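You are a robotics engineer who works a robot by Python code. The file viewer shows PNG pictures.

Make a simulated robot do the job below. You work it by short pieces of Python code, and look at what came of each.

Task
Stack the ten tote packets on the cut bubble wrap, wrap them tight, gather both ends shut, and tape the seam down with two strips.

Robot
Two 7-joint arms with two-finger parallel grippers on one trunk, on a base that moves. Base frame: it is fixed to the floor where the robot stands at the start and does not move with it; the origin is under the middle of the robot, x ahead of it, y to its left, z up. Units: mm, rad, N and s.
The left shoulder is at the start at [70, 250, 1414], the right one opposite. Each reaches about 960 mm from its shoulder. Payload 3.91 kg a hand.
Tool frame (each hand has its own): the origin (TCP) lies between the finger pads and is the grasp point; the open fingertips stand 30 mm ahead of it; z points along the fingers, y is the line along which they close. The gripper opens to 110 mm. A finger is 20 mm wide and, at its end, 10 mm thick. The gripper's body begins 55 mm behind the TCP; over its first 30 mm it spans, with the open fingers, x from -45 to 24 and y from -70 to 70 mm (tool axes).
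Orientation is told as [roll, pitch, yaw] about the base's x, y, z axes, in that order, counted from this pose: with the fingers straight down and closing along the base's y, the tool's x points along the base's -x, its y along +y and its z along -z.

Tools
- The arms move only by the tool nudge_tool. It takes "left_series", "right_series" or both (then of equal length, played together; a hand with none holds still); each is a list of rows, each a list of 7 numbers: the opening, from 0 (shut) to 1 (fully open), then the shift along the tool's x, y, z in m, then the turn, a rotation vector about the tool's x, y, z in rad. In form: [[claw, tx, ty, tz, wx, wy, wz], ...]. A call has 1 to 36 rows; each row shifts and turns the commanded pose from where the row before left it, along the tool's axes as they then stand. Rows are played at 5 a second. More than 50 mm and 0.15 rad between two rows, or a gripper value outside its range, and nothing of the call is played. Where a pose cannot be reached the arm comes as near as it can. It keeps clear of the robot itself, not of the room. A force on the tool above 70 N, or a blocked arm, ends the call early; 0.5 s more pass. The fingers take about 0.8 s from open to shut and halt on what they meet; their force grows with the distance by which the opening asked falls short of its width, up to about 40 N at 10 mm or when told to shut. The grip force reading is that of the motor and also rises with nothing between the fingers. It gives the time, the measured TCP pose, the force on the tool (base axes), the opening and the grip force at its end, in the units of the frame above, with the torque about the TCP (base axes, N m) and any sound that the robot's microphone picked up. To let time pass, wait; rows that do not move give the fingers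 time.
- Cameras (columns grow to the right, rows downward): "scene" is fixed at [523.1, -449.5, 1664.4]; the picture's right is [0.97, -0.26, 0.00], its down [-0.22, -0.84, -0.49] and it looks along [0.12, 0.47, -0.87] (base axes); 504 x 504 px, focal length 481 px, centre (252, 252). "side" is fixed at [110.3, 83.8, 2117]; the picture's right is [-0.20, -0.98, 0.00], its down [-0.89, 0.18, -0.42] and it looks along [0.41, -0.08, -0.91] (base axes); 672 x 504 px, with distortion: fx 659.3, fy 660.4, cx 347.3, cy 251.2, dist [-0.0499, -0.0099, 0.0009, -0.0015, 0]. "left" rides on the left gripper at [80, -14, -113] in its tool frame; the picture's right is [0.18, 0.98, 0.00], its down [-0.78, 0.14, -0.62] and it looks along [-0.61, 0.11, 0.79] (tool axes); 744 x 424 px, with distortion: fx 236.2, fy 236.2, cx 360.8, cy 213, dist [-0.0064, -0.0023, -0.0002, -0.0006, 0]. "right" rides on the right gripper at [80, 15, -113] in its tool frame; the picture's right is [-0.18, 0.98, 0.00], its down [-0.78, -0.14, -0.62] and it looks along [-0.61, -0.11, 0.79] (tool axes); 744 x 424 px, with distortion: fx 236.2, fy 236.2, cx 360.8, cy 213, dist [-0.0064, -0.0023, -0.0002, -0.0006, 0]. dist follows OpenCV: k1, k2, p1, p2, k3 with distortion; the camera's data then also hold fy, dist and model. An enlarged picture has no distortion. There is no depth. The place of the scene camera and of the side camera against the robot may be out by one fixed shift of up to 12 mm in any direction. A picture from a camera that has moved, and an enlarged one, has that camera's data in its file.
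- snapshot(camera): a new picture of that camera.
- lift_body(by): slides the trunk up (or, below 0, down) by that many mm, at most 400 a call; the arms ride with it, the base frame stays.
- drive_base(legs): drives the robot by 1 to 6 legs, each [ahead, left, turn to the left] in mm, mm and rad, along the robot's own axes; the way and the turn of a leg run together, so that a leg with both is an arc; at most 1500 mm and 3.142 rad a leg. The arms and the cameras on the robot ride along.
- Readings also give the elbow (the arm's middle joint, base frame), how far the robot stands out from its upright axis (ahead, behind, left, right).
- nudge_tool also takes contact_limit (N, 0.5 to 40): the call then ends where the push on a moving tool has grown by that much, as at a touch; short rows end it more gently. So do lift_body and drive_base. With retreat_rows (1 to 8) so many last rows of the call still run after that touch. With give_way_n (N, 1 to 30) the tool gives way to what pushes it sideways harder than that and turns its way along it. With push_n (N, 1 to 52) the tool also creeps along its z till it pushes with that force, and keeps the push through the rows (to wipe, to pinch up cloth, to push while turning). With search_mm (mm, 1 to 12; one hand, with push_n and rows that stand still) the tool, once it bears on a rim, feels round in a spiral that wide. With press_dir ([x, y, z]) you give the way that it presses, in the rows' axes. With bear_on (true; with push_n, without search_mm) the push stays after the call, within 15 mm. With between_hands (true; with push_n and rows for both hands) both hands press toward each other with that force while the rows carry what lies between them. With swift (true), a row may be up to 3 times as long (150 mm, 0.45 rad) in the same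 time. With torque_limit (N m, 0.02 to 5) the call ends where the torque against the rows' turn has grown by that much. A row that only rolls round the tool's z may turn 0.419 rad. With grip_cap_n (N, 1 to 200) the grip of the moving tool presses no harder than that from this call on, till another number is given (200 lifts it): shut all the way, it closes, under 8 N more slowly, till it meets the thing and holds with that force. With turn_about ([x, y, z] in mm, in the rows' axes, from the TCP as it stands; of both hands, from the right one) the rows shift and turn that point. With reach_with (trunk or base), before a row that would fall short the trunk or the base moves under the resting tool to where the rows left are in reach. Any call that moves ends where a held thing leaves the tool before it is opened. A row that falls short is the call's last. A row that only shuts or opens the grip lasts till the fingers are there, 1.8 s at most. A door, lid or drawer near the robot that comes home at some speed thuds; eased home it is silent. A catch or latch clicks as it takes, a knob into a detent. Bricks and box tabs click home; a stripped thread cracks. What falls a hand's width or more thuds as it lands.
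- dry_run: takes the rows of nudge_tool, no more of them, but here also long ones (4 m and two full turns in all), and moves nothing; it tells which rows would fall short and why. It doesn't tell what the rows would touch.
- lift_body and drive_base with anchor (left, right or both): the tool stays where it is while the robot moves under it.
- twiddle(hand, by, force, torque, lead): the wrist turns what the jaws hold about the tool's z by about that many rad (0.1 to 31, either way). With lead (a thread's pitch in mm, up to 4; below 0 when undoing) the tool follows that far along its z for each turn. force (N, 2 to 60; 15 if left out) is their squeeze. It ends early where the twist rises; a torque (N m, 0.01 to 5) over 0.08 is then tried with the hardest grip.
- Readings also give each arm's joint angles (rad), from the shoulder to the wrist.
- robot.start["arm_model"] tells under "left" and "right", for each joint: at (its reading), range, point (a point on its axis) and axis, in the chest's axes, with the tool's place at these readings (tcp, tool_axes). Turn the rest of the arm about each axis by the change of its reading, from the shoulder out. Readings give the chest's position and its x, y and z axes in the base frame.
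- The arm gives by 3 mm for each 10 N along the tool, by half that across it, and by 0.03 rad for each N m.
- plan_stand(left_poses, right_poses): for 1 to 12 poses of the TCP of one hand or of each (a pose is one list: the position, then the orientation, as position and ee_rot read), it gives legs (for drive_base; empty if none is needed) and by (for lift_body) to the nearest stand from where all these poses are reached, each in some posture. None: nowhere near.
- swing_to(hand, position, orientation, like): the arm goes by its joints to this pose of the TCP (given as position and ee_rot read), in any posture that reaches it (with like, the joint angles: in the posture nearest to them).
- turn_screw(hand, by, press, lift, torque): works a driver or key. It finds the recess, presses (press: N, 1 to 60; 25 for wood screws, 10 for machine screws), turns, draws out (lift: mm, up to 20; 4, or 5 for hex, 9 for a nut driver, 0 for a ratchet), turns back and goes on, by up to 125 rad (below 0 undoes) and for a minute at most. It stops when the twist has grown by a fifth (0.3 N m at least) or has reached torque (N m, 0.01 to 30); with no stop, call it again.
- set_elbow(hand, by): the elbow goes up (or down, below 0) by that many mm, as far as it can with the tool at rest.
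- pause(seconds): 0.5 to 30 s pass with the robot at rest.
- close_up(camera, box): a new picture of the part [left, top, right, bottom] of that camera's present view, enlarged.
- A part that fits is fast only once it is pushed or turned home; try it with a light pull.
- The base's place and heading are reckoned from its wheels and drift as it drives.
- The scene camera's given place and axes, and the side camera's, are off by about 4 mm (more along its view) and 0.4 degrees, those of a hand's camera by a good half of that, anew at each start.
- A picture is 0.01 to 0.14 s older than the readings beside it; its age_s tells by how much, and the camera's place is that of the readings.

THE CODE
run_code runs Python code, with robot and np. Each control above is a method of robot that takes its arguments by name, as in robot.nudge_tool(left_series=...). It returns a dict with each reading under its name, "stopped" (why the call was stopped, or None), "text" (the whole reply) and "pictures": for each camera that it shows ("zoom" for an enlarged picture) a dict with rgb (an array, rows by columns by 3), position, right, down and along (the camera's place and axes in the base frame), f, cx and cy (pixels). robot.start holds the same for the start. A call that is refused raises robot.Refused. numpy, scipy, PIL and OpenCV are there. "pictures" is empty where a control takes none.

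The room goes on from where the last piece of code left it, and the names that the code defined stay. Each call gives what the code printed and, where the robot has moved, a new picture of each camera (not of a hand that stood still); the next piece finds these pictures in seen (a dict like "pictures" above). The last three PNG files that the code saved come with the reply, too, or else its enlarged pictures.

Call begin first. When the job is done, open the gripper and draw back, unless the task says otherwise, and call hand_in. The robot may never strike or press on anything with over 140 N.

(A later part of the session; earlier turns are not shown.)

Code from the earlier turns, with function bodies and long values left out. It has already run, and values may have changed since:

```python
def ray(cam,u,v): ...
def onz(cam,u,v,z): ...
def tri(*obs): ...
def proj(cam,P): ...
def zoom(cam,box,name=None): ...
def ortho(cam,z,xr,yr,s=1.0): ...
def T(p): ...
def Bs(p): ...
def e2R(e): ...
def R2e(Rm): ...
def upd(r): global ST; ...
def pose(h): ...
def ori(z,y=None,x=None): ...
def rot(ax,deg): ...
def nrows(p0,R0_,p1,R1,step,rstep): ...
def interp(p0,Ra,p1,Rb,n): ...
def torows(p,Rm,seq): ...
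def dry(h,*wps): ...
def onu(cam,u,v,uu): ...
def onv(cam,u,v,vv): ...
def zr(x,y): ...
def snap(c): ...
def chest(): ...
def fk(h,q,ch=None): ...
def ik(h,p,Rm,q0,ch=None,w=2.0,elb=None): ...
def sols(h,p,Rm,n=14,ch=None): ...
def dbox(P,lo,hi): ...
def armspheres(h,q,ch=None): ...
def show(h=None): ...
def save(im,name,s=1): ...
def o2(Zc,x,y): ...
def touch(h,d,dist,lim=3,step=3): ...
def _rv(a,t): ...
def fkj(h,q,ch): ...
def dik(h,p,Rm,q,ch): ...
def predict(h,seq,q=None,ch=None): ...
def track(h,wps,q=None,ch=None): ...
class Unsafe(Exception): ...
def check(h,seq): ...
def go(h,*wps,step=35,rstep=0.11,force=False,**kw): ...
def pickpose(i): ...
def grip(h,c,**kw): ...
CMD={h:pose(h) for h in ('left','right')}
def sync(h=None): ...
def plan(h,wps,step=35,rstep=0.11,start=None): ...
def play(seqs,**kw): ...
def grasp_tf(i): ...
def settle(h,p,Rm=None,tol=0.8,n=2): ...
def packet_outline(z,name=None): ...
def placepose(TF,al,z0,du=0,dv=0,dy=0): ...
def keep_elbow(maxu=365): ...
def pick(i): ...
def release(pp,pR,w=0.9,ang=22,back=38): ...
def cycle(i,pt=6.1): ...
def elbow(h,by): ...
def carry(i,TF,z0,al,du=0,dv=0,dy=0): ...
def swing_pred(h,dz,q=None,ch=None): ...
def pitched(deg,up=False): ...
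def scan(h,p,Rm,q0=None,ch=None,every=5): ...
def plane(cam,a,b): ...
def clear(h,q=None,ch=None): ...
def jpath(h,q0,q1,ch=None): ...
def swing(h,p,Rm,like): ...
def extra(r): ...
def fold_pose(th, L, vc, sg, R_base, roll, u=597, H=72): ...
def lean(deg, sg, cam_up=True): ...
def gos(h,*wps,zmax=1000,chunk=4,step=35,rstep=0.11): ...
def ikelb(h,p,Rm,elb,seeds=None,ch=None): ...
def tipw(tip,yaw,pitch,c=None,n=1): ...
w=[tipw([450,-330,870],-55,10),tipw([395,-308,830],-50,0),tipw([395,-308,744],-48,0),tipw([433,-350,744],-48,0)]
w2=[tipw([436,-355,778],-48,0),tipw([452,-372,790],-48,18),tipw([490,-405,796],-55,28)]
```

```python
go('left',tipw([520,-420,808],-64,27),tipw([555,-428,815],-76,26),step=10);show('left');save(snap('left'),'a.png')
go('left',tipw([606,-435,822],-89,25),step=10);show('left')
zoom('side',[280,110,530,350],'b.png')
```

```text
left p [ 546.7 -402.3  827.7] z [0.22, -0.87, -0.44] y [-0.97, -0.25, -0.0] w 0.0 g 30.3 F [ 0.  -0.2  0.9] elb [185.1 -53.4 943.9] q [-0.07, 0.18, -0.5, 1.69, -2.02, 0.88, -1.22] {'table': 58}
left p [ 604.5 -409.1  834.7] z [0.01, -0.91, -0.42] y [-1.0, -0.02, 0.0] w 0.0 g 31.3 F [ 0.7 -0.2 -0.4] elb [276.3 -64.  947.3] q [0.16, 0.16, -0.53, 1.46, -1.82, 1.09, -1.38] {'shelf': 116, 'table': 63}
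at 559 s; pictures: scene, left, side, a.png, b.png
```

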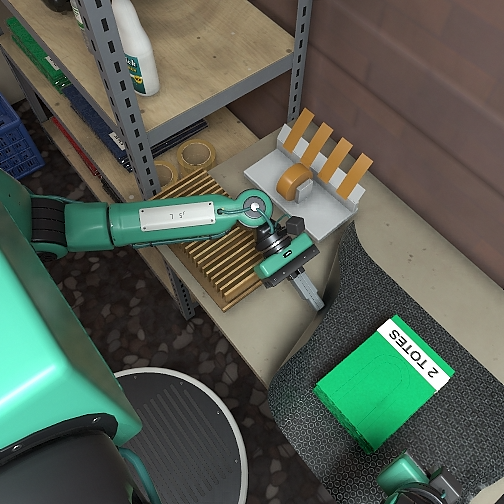

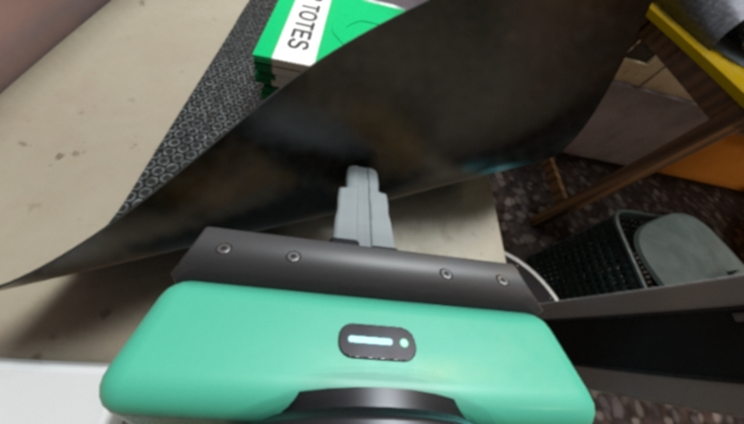

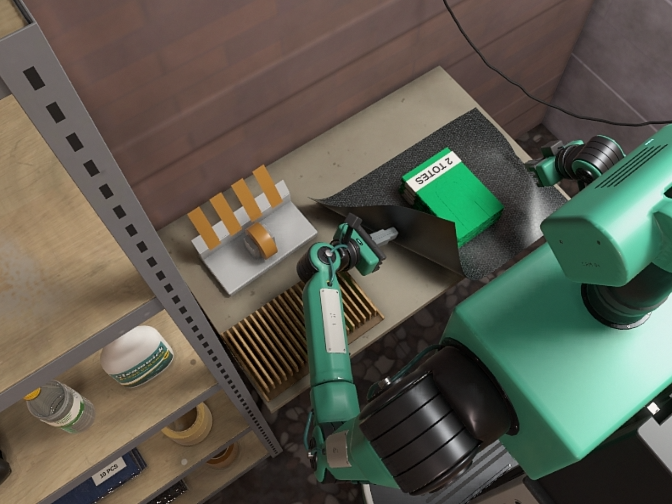

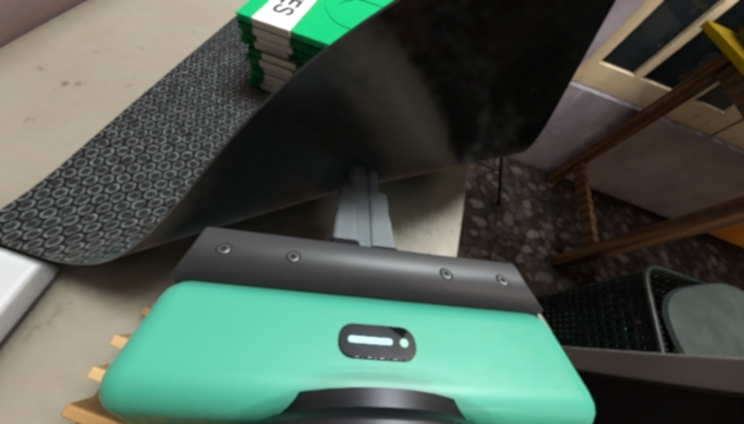

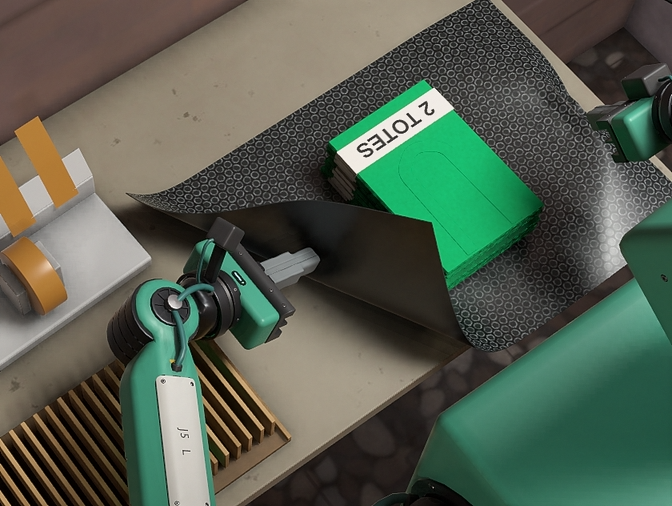

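```python
go('left',tipw([540,-460,850],-80,25),tipw([500,-490,875],-70,25),step=12);show('left')
zoom('scene',[200,210,480,490],'a.png')
# open about the near finger
def spread(near,yaw,pitch,c):
    y=np.radians(yaw);d=np.array([-np.sin(y),np.cos(y),0])  # toward the far finger
    return tipw(np.array(near,float)+d*(55*c+5),yaw,pitch,c,6)
near=np.array([495,-492,875.])
go('left',spread(near,-66,25,1.0),step=12);show('left')
go('left',spread(near,-80,25,1.0),spread(near+[0,3,0],-95,25,1.0),step=12);show('left')
zoom('side',[280,110,530,350],'b.png')
```

```text
left p [ 489.4 -465.2  886.5] z [0.3, -0.85, -0.42] y [-0.94, -0.34, 0.0] w 0.0 g 31.0 F [-0.9  1.2 -0.1] elb [ 119.5 -100.6  948.5] q [-0.22, 0.07, -0.58, 1.91, -2.37, 0.84, -0.94] {'table': 117}
left p [ 538.6 -441.7  888.2] z [0.36, -0.83, -0.43] y [-0.92, -0.4, 0.0] w 110.1 g 0.0 F [-0.3  0.1 -0.3] elb [ 144.6 -102.6  946.2] q [-0.17, 0.06, -0.51, 1.87, -2.35, 0.84, -0.93] {'table': 117}
left p [ 557.  -467.4  888.3] z [-0.08, -0.9, -0.42] y [-1.0, 0.09, -0.0] w 110.1 g 0.1 F [ 0.3 -0.3 -0.2] elb [267.4 -84.6 950.8] q [0.15, 0.12, -0.62, 1.63, -1.93, 1.14, -1.22] {'table': 117}
at 570 s; pictures: scene, left, side, a.png, b.png
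```

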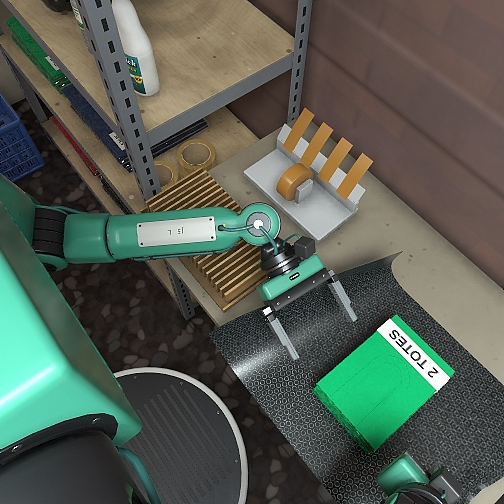

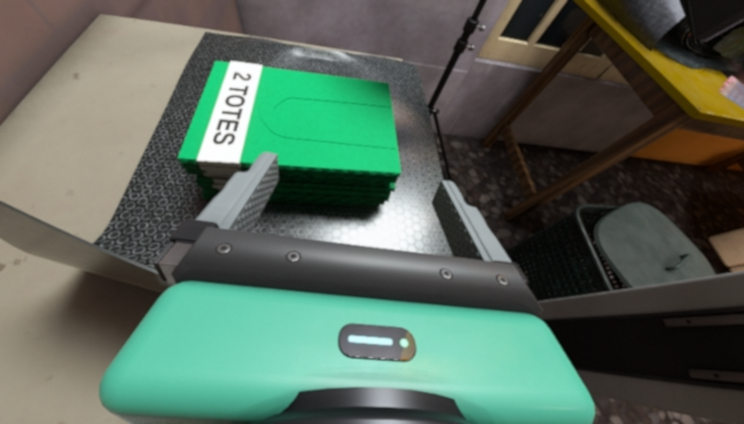

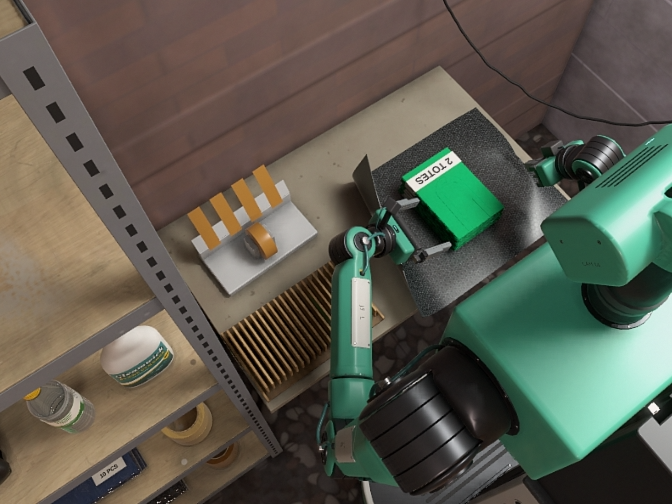

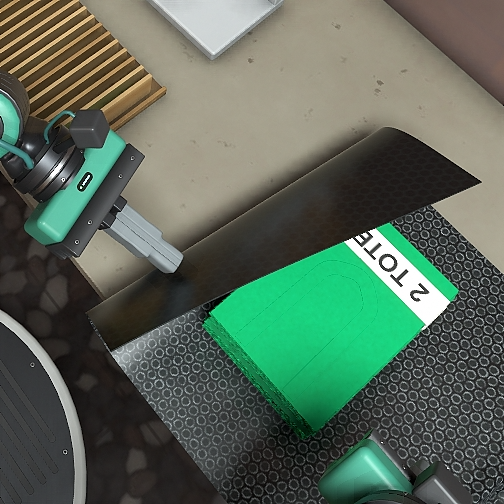

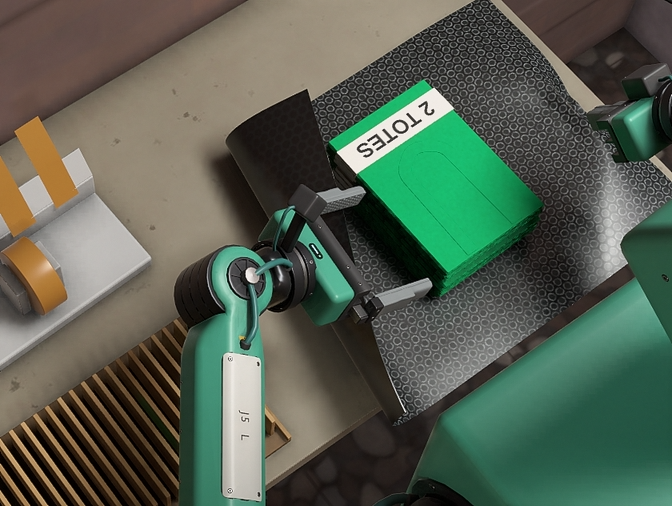

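```python
Rv=rot([0,0,1],55)@pitched(40)
w=[([600,-680,960],rot([0,0,1],25)@pitched(35)),([680,-600,960],Rv)]
track('right',w)
gos('right',*w,zmax=1000);show('right')
Rp=snap('right');save(Rp,'a.png',2)
```

```text
[ 600. -680.  960.] err 0.0 [-0.13, 0.69, -0.11, 2.17, 0.68, -1.23, 0.02] elb [ 172.6 -874.1 1030. ] wr [ 501.3 -726.1 1115.7] {'lamp': 44, 'cable': 113}
   [ 680. -600.  960.] err 0.0 [0.23, 0.65, -0.36, 1.89, 1.03, -1.19, -0.5] elb [ 283.4 -857.9 1029.9] wr [ 610.  -700.1 1105.6] {'lamp': 43, 'cable': 78}
right p [ 680.7 -600.4  956.8] z [0.37, 0.53, -0.76] y [-0.82, 0.57, -0.0] w 0.0 g 29.7 F [ 1.3 -0.1  1. ] elb [ 269.2 -815.5 1002.8] q [0.17, 0.53, -0.22, 1.89, 0.97, -1.3, -0.58] {'lamp': 106, 'cable': 114}
at 574 s; pictures: scene, right, side, a.png
```

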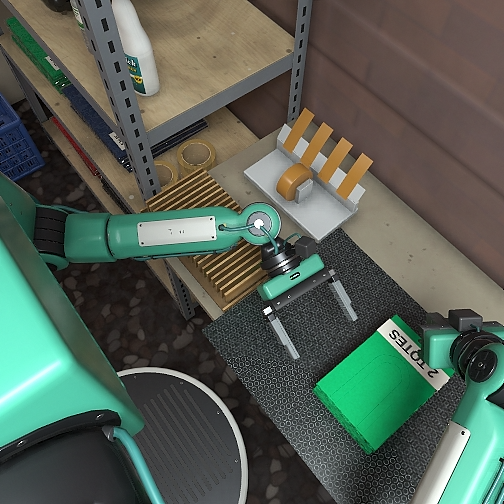

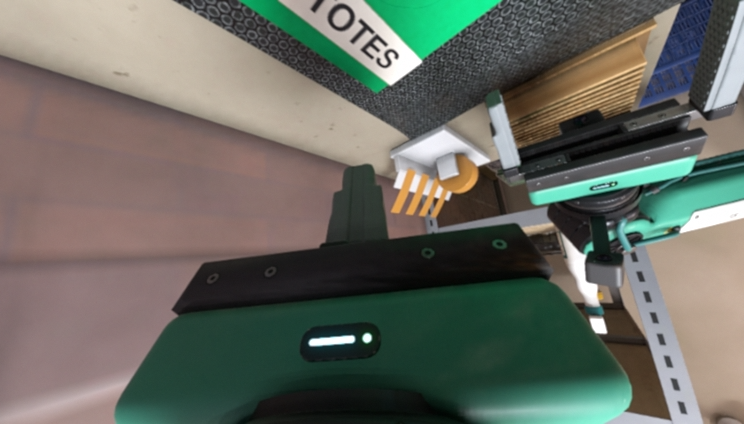

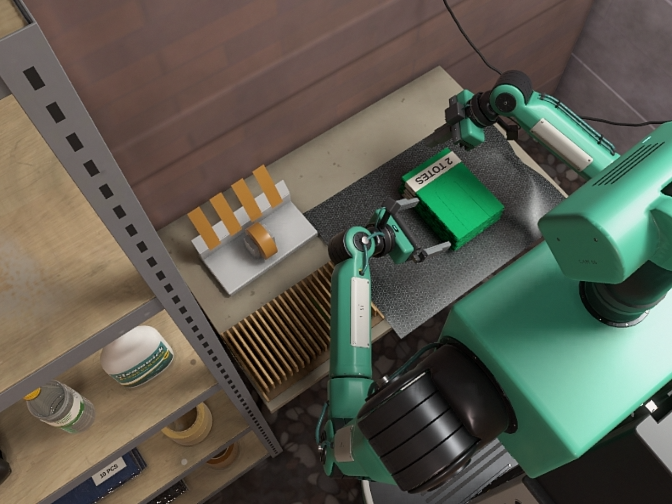

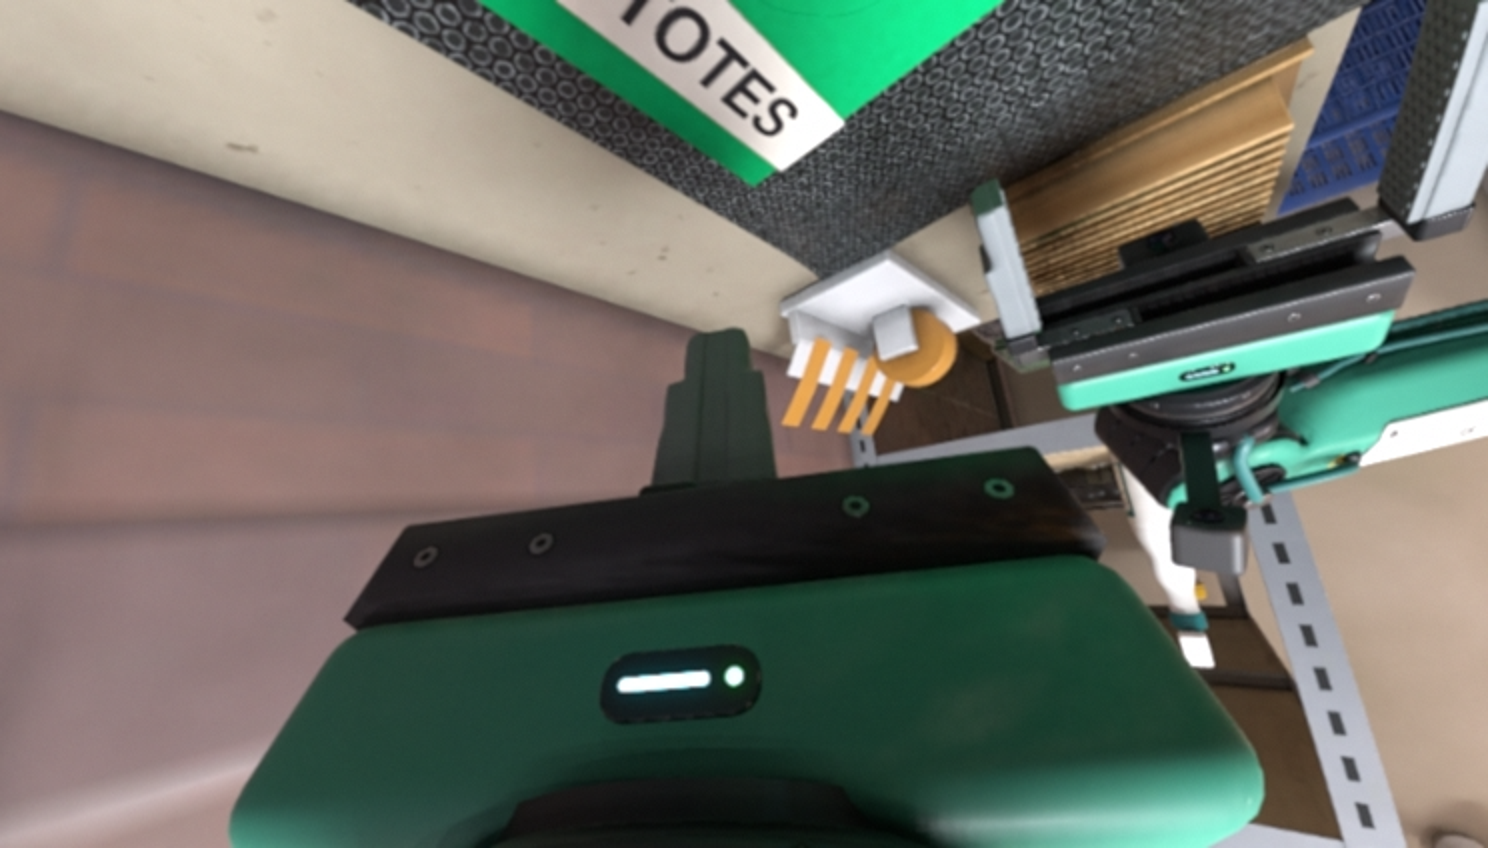

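```python
gos('right',([600,-660,1000],pitched(25),0.6),zmax=990);show('right')
go('left',tipw([500,-400,900],-70,15,0.0),tipw([440,-330,870],-55,8),*w[:0],tipw([395,-308,830],-50,0),tipw([395,-308,744],-48,0));show('left')
go('left',tipw([433,-350,744],-48,0),step=12)
go('left',tipw([436,-355,778],-48,0),tipw([452,-372,790],-48,15),tipw([466,-388,806],-52,20),step=10)
arc=[tipw([466,-535+152*np.cos(np.radians(a))+8,764+152*np.sin(np.radians(a))],-52-a*0.2,20) for a in (30,45,60,72)]
go('left',*arc,step=12);robot.pause(seconds=1.5);show('left')
zoom('scene',[200,210,480,490],'a.png');zoom('side',[280,110,530,350],'b.png')
```

```text
right p [ 599.6 -658.9 1000.2] z [0.42, 0.0, -0.91] y [-0.0, 1.0, 0.0] w 66.1 g 0.0 F [-0.4  0.3 -1.1] elb [ 228.8 -782.3  977.8] q [0.04, 0.43, -0.12, 2.26, 0.35, -1.77, 0.36] {}
left p [ 374.8 -287.9  739.6] z [0.67, -0.74, 0.01] y [-0.74, -0.67, 0.0] w 0.1 g 31.1 F [-0.3  0.7 -0.2] elb [ -18.8 -125.7  998.5] q [-0.6, -0.02, -0.06, 1.45, -1.02, 1.0, -2.48] {'table': 61}
left p [ 455.1 -455.3  919.4] z [0.37, -0.86, -0.35] y [-0.92, -0.4, -0.0] w 0.1 g 31.3 F [0.9 0.5 0.1] elb [  51.1 -123.6  964. ] q [-0.41, 0.0, -0.51, 2.04, -2.37, 0.83, -1.06] {}
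at 589 s; pictures: scene, right, left, side, a.png, b.png
```

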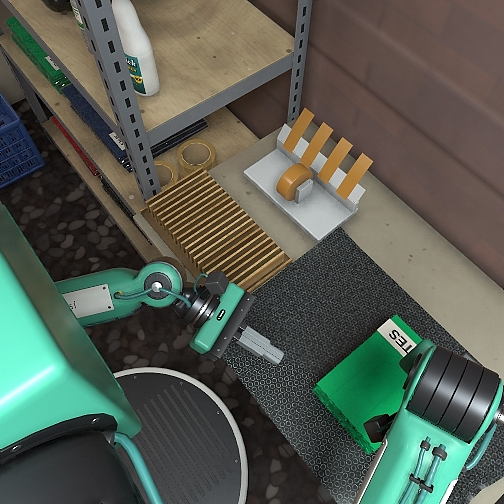

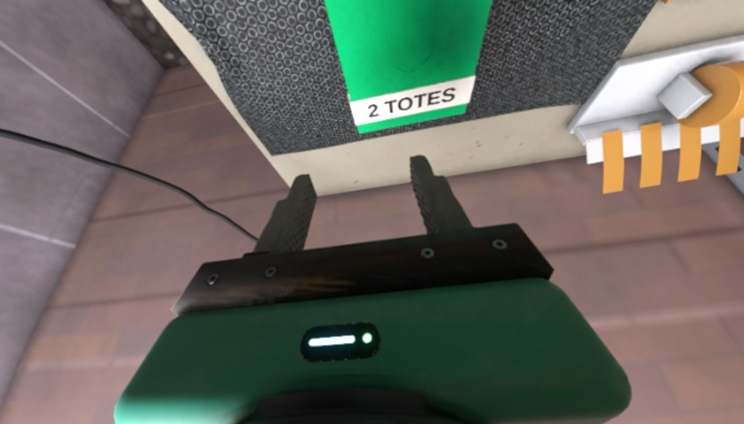

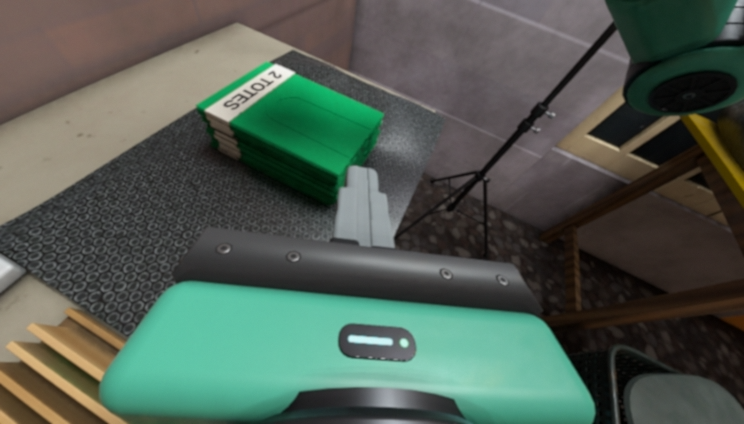

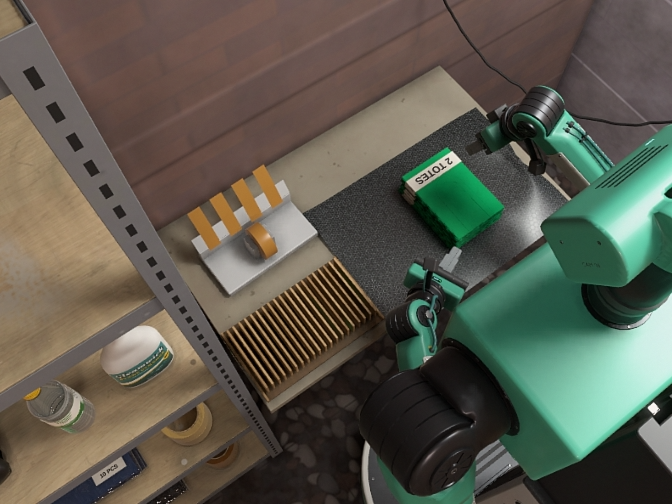

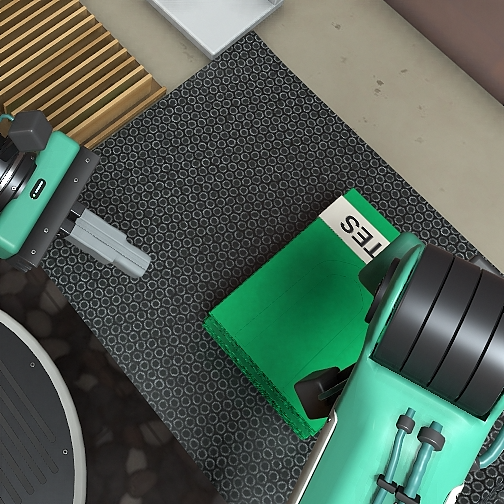

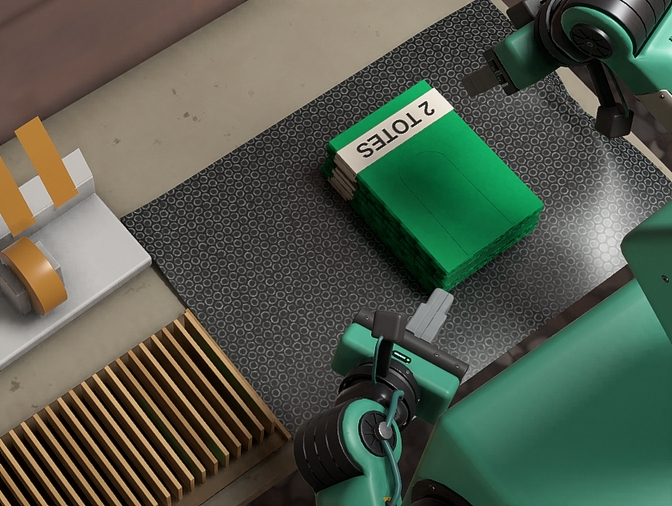

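```python
go('left',tipw([440,-330,870],-55,8),tipw([395,-308,830],-50,0),tipw([395,-308,746],-48,0))
go('left',tipw([433,-350,744],-48,0),step=12)
go('left',tipw([436,-355,778],-48,0),tipw([452,-372,790],-48,18),tipw([490,-405,796],-55,28),step=10)
go('left',tipw([520,-420,808],-64,27),tipw([555,-428,815],-76,26),tipw([585,-433,820],-84,25),step=10)
save(snap('left'),'a.png')
go('left',tipw([540,-460,850],-80,25),tipw([505,-492,877],-72,25),step=12);robot.pause(seconds=1.5);show('left')
zoom('scene',[200,210,480,490],'b.png');zoom('side',[280,110,530,350],'c.png')
```

```text
left p [ 497.7 -467.3  887.7] z [0.28, -0.86, -0.42] y [-0.95, -0.31, -0.0] w 0.1 g 31.1 F [-0.6  0.2 -0.5] elb [ 126.2 -112.1  944. ] q [-0.21, 0.05, -0.56, 1.89, -2.34, 0.88, -1.0] {'table': 117}
at 605 s; pictures: scene, left, side, a.png, b.png, c.png
```

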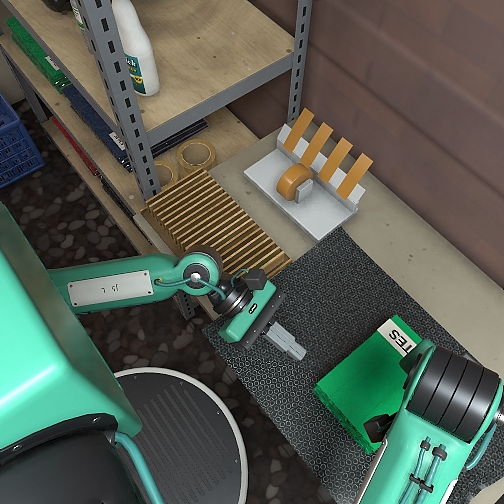

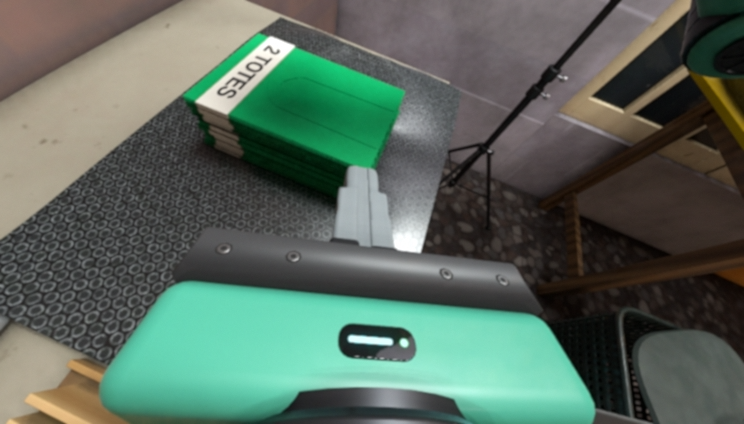

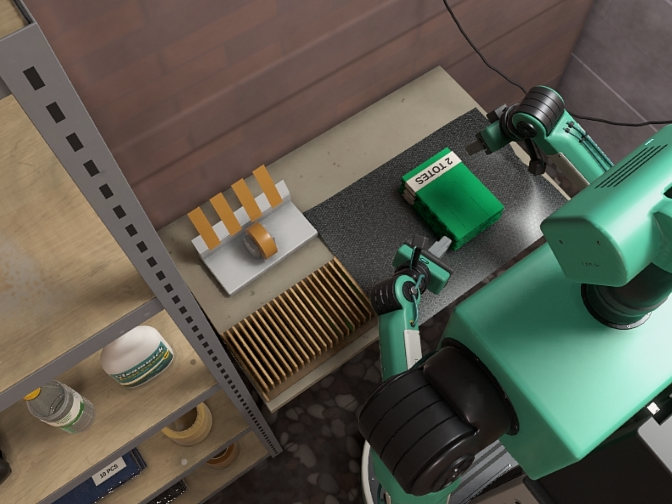

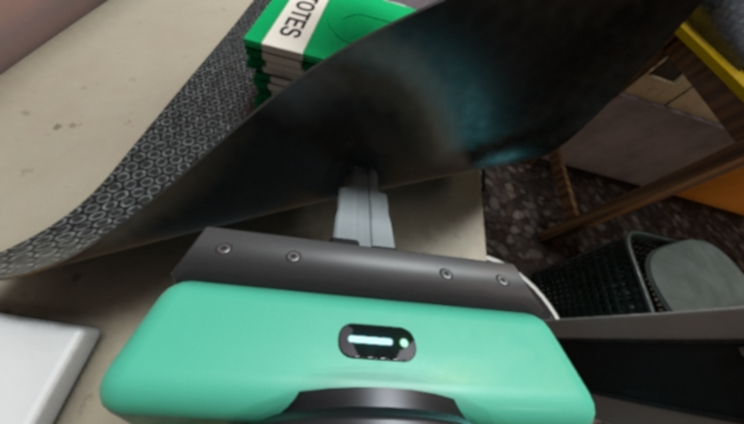

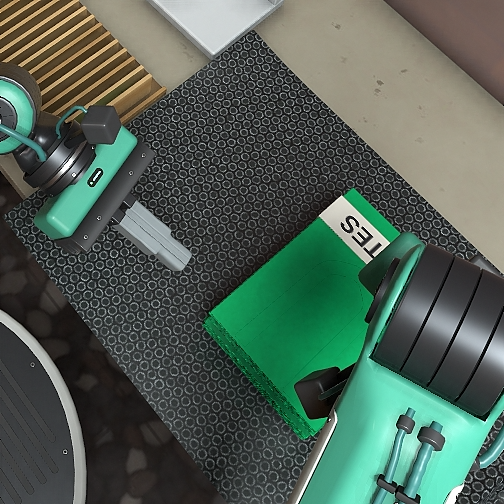

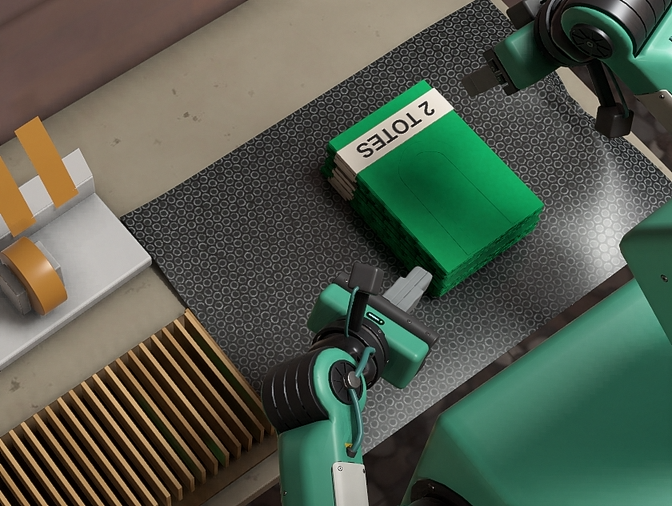

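```python
go('left',tipw([440,-330,870],-55,8),tipw([395,-308,830],-50,0),tipw([395,-308,746],-48,0))
go('left',tipw([433,-350,744],-48,0),step=12)
go('left',tipw([436,-355,778],-48,0),tipw([452,-372,790],-48,18),tipw([490,-405,796],-55,28),step=10)
go('left',tipw([520,-420,806],-64,27),tipw([555,-428,810],-76,26),tipw([606,-438,810],-88.5,25),step=12)
go('left',tipw([606,-455,806],-88.5,24,0.9,7),step=12)
save(snap('left'),'a.png')
go('left',tipw([606,-500,804],-88.5,24),step=8);robot.pause(seconds=1);show('left')
zoom('scene',[200,210,480,490],'b.png');zoom('side',[280,110,530,350],'c.png')
```

```text
left p [ 605.6 -474.1  816.8] z [0.02, -0.91, -0.4] y [-1.0, -0.02, -0.0] w 99.3 g 0.0 F [ 0.4 -0.3 -0.3] elb [ 284.9 -114.5  951.6] q [0.18, 0.04, -0.56, 1.34, -1.86, 1.02, -1.43] {'table': 43}
at 621 s; pictures: scene, left, side, a.png, b.png, c.png
```

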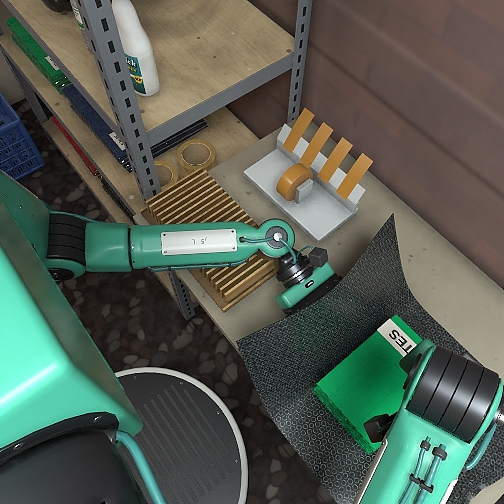

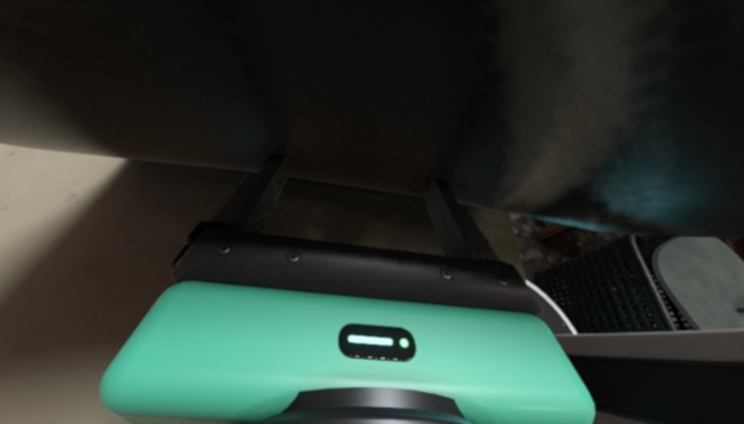

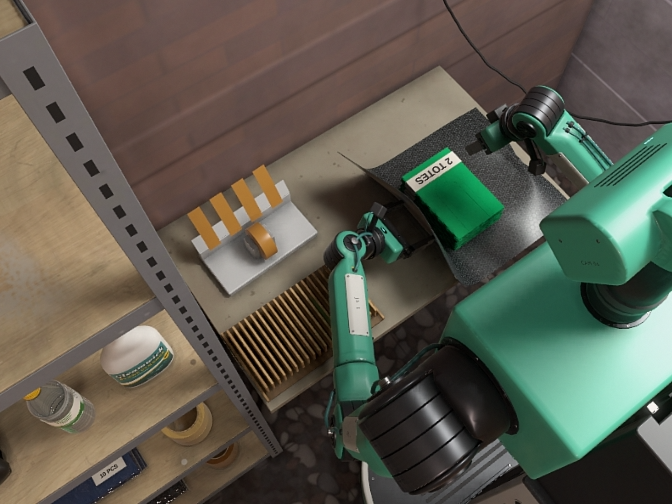

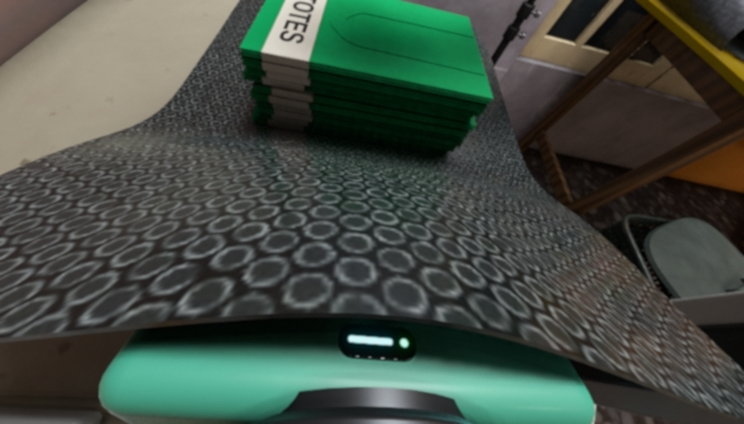

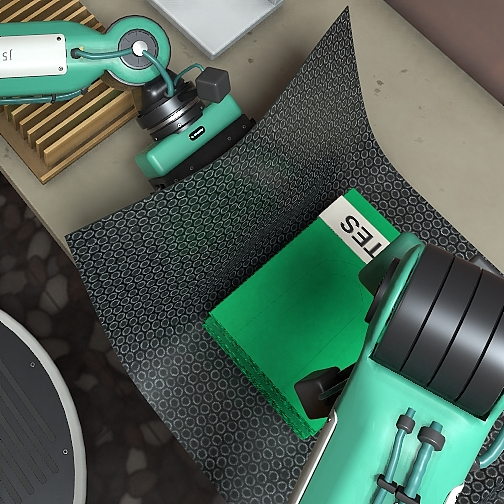

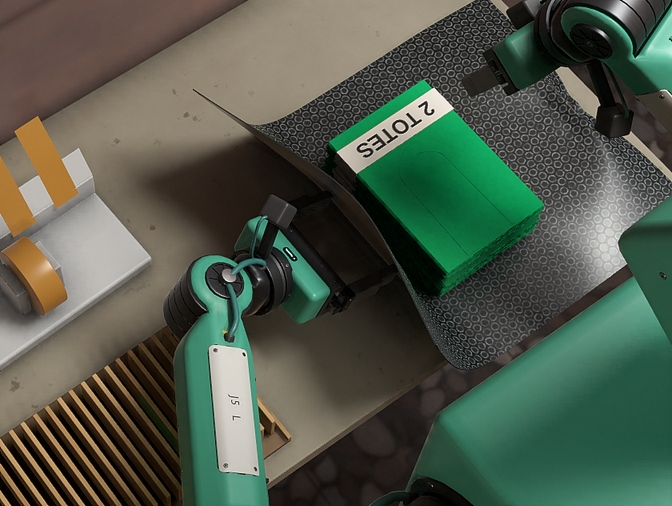

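```python
go('left',tipw([606,-521,808],-88.5,24),tipw([606,-522,838],-88.5,28),step=6);show('left')
go('left',tipw([606,-528,849],-88.5,32),tipw([606,-542,853],-88.5,36),tipw([606,-556,851],-88.5,40),step=5);robot.pause(seconds=1);show('left')
zoom('scene',[230,230,504,504],'b.png');zoom('side',[330,90,580,310],'c.png')
```

```text
left p [ 603.2 -494.6  852.3] z [0.03, -0.88, -0.47] y [-1.0, -0.03, -0.0] w 99.3 g 0.1 F [ 0.5 -0.2 -0.4] elb [ 288.  -118.3  951.4] q [0.2, 0.03, -0.62, 1.45, -2.03, 1.03, -1.22] {'table': 85}
left p [ 605.4 -534.   869.2] z [0.02, -0.77, -0.64] y [-1.0, -0.03, -0.0] w 99.3 g 0.1 F [-0.4 -0.2  0.4] elb [ 324.4 -140.6  962.8] q [0.29, -0.03, -0.73, 1.47, -2.3, 1.12, -0.93] {}
at 628 s; pictures: scene, left, side, b.png, c.png
```

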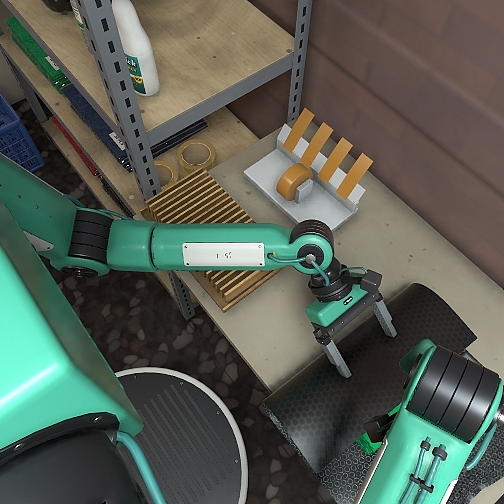

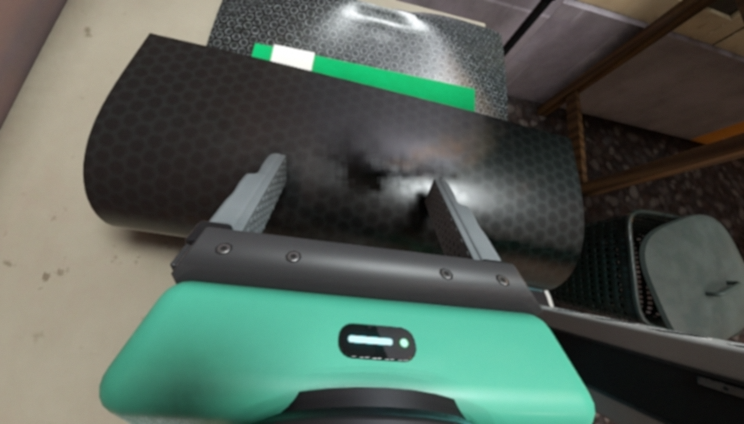

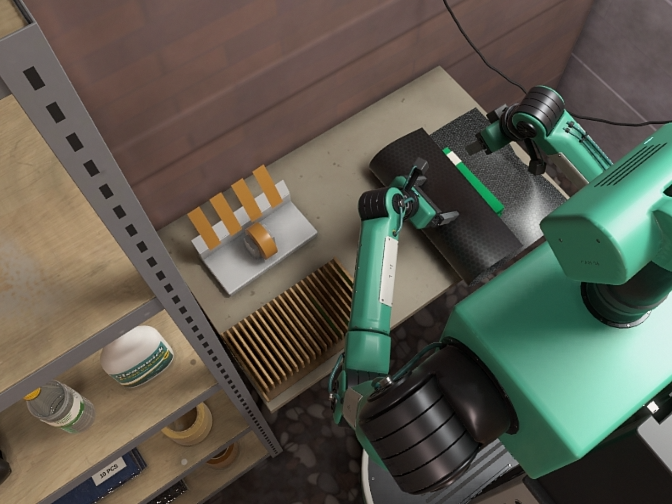

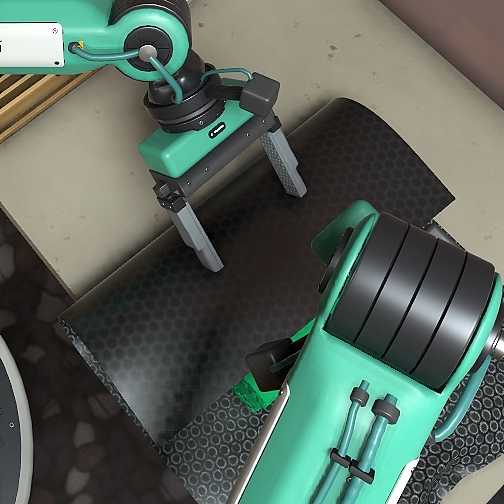

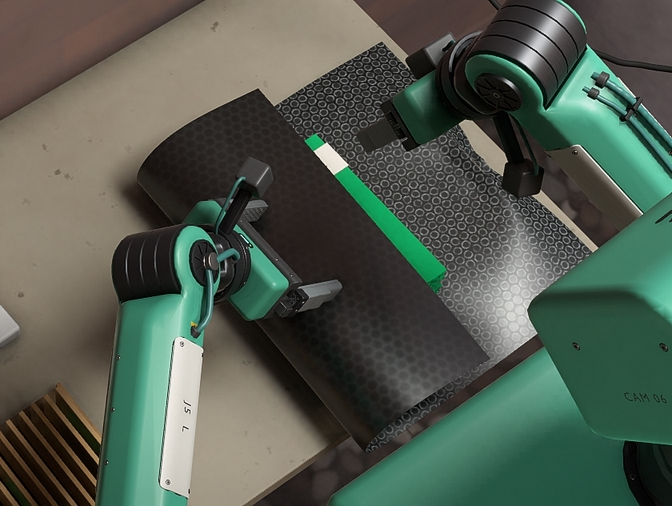

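```python
def edge_report(cam,pxs,z): print([T(onz(cam,*p,z))[:2] for p in pxs])
edge_report(seen['left'],[(150,35),(360,84),(572,134)],838);edge_report(seen['left'],[(254,43),(475,89)],833)
r=touch('left',[0,0,-1],14,2.5,2);show('left')
def push(h,wps,n,step=4,dirn=(0,0,-1),**kw):
    s=plan(h,wps,step);Rm=CMD[h][1]
    return play({h:s},push_n=n,press_dir=list(map(float,Rm.T@np.array(dirn,float))),**kw)
p=CMD['left'][0]
r=push('left',[(p,None,None,2),(p+[0,-14,0],)],2.5,step=2);show('left')
save(snap('left'),'a.png');zoom('side',[330,90,580,310],'c.png')
```

```text
[array([ 779.1, -643.9]), array([ 617.9, -641. ]), array([ 422.7, -639.3])]
[array([ 708.1, -661.7]), array([ 515., -667.])]
MSG ["stopped in row 6 (left hand): the force on the tool changed by as much as was asked; the commanded pose now lies on the row's line, as far along as the tool got"]
left p [ 605.  -535.4  864.4] z [0.02, -0.77, -0.64] y [-1.0, -0.02, 0.0] w 99.3 g 0.0 F [ 0.1 -1.3  2.5] elb [ 319.6 -146.9  961.2] q [0.28, -0.04, -0.72, 1.45, -2.31, 1.11, -0.95] {'table': 113}
left p [ 605.3 -548.   862.8] z [0.02, -0.77, -0.64] y [-1.0, -0.02, 0.0] w 99.3 g 0.0 F [ 0.6 -0.7  3.1] elb [ 322.8 -154.1  964.6] q [0.29, -0.06, -0.73, 1.43, -2.32, 1.1, -0.94] {'table': 112}
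at 634 s; pictures: scene, left, side, a.png, c.png
```

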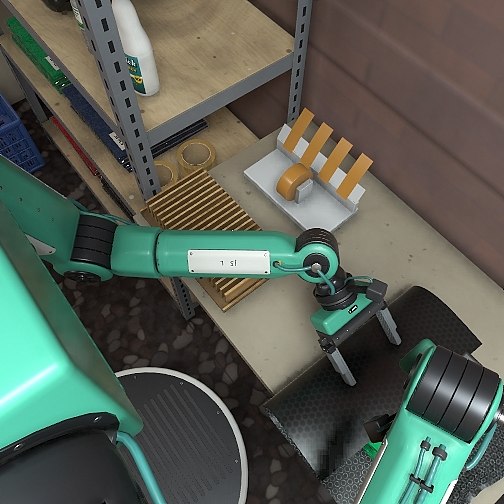

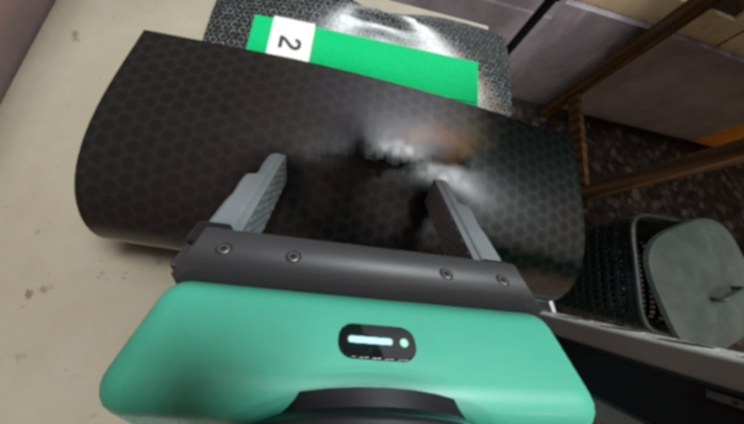

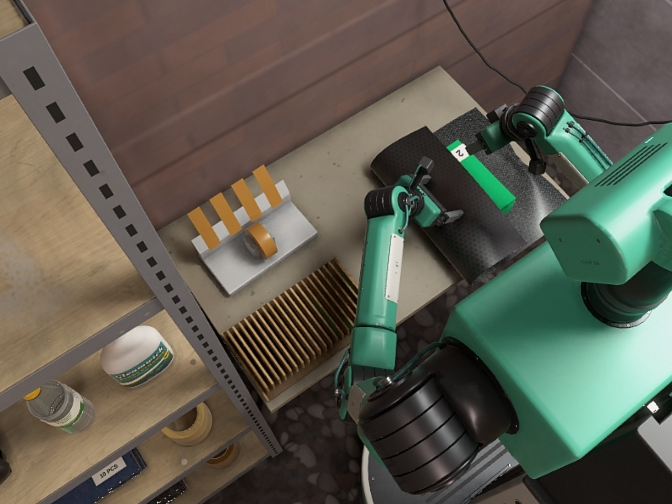

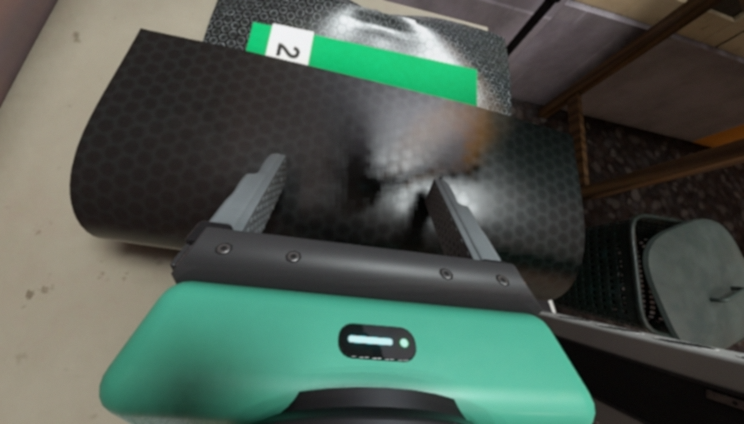

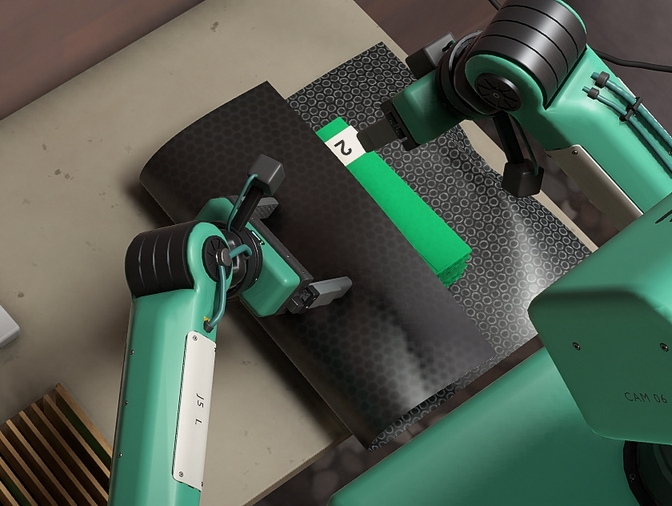

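```python
go('left',(CMD['left'][0]+[0,0,3],),force=True);show('left')
La_=snap('left');robot.pause(seconds=1.5);Lb_=snap('left')
save(np.concatenate([La_['rgb'][:200],Lb_['rgb'][:200]]),'c.png',2)
go('right',([500,-760,900],rot([0,0,1],20)@pitched(50),0.0));show('right')
Rp=snap('right');save(Rp,'a.png',2)
```

```text
left p [ 604.9 -548.3  864.4] z [0.02, -0.77, -0.64] y [-1.0, -0.03, 0.0] w 99.3 g 0.1 F [-0.1  0.3 -0.1] elb [ 324.2 -155.7  965.8] q [0.3, -0.06, -0.73, 1.43, -2.32, 1.1, -0.93] {'table': 115}
Traceback (most recent call last):
  File "code91", line 5, in <module>
    go('right',([500,-760,900],rot([0,0,1],20)@pitched(50),0.0));show('right')
    ~~^^^^^^^^^^^^^^^^^^^^^^^^^^^^^^^^^^^^^^^^^^^^^^^^^^^^^^^^^^
  File "code31", line 47, in go
    if not force: check(h,s)
                  ~~~~~^^^^^
  File "code31", line 44, in check
    if bad or em>4: raise Unsafe(f'{h} {bad} err {em:.1f} q {np.round(q,2).tolist()}')
                    ^^^^^^^^^^^^^^^^^^^^^^^^^^^^^^^^^^^^^^^^^^^^^^^^^^^^^^^^^^^^^^^^^^
Unsafe: right {'lamp': -14} err 0.1 q [-0.71, 0.67, 0.2, 2.13, 0.85, -0.56, -0.27]
at 636 s; pictures: scene, left, side, c.png
```

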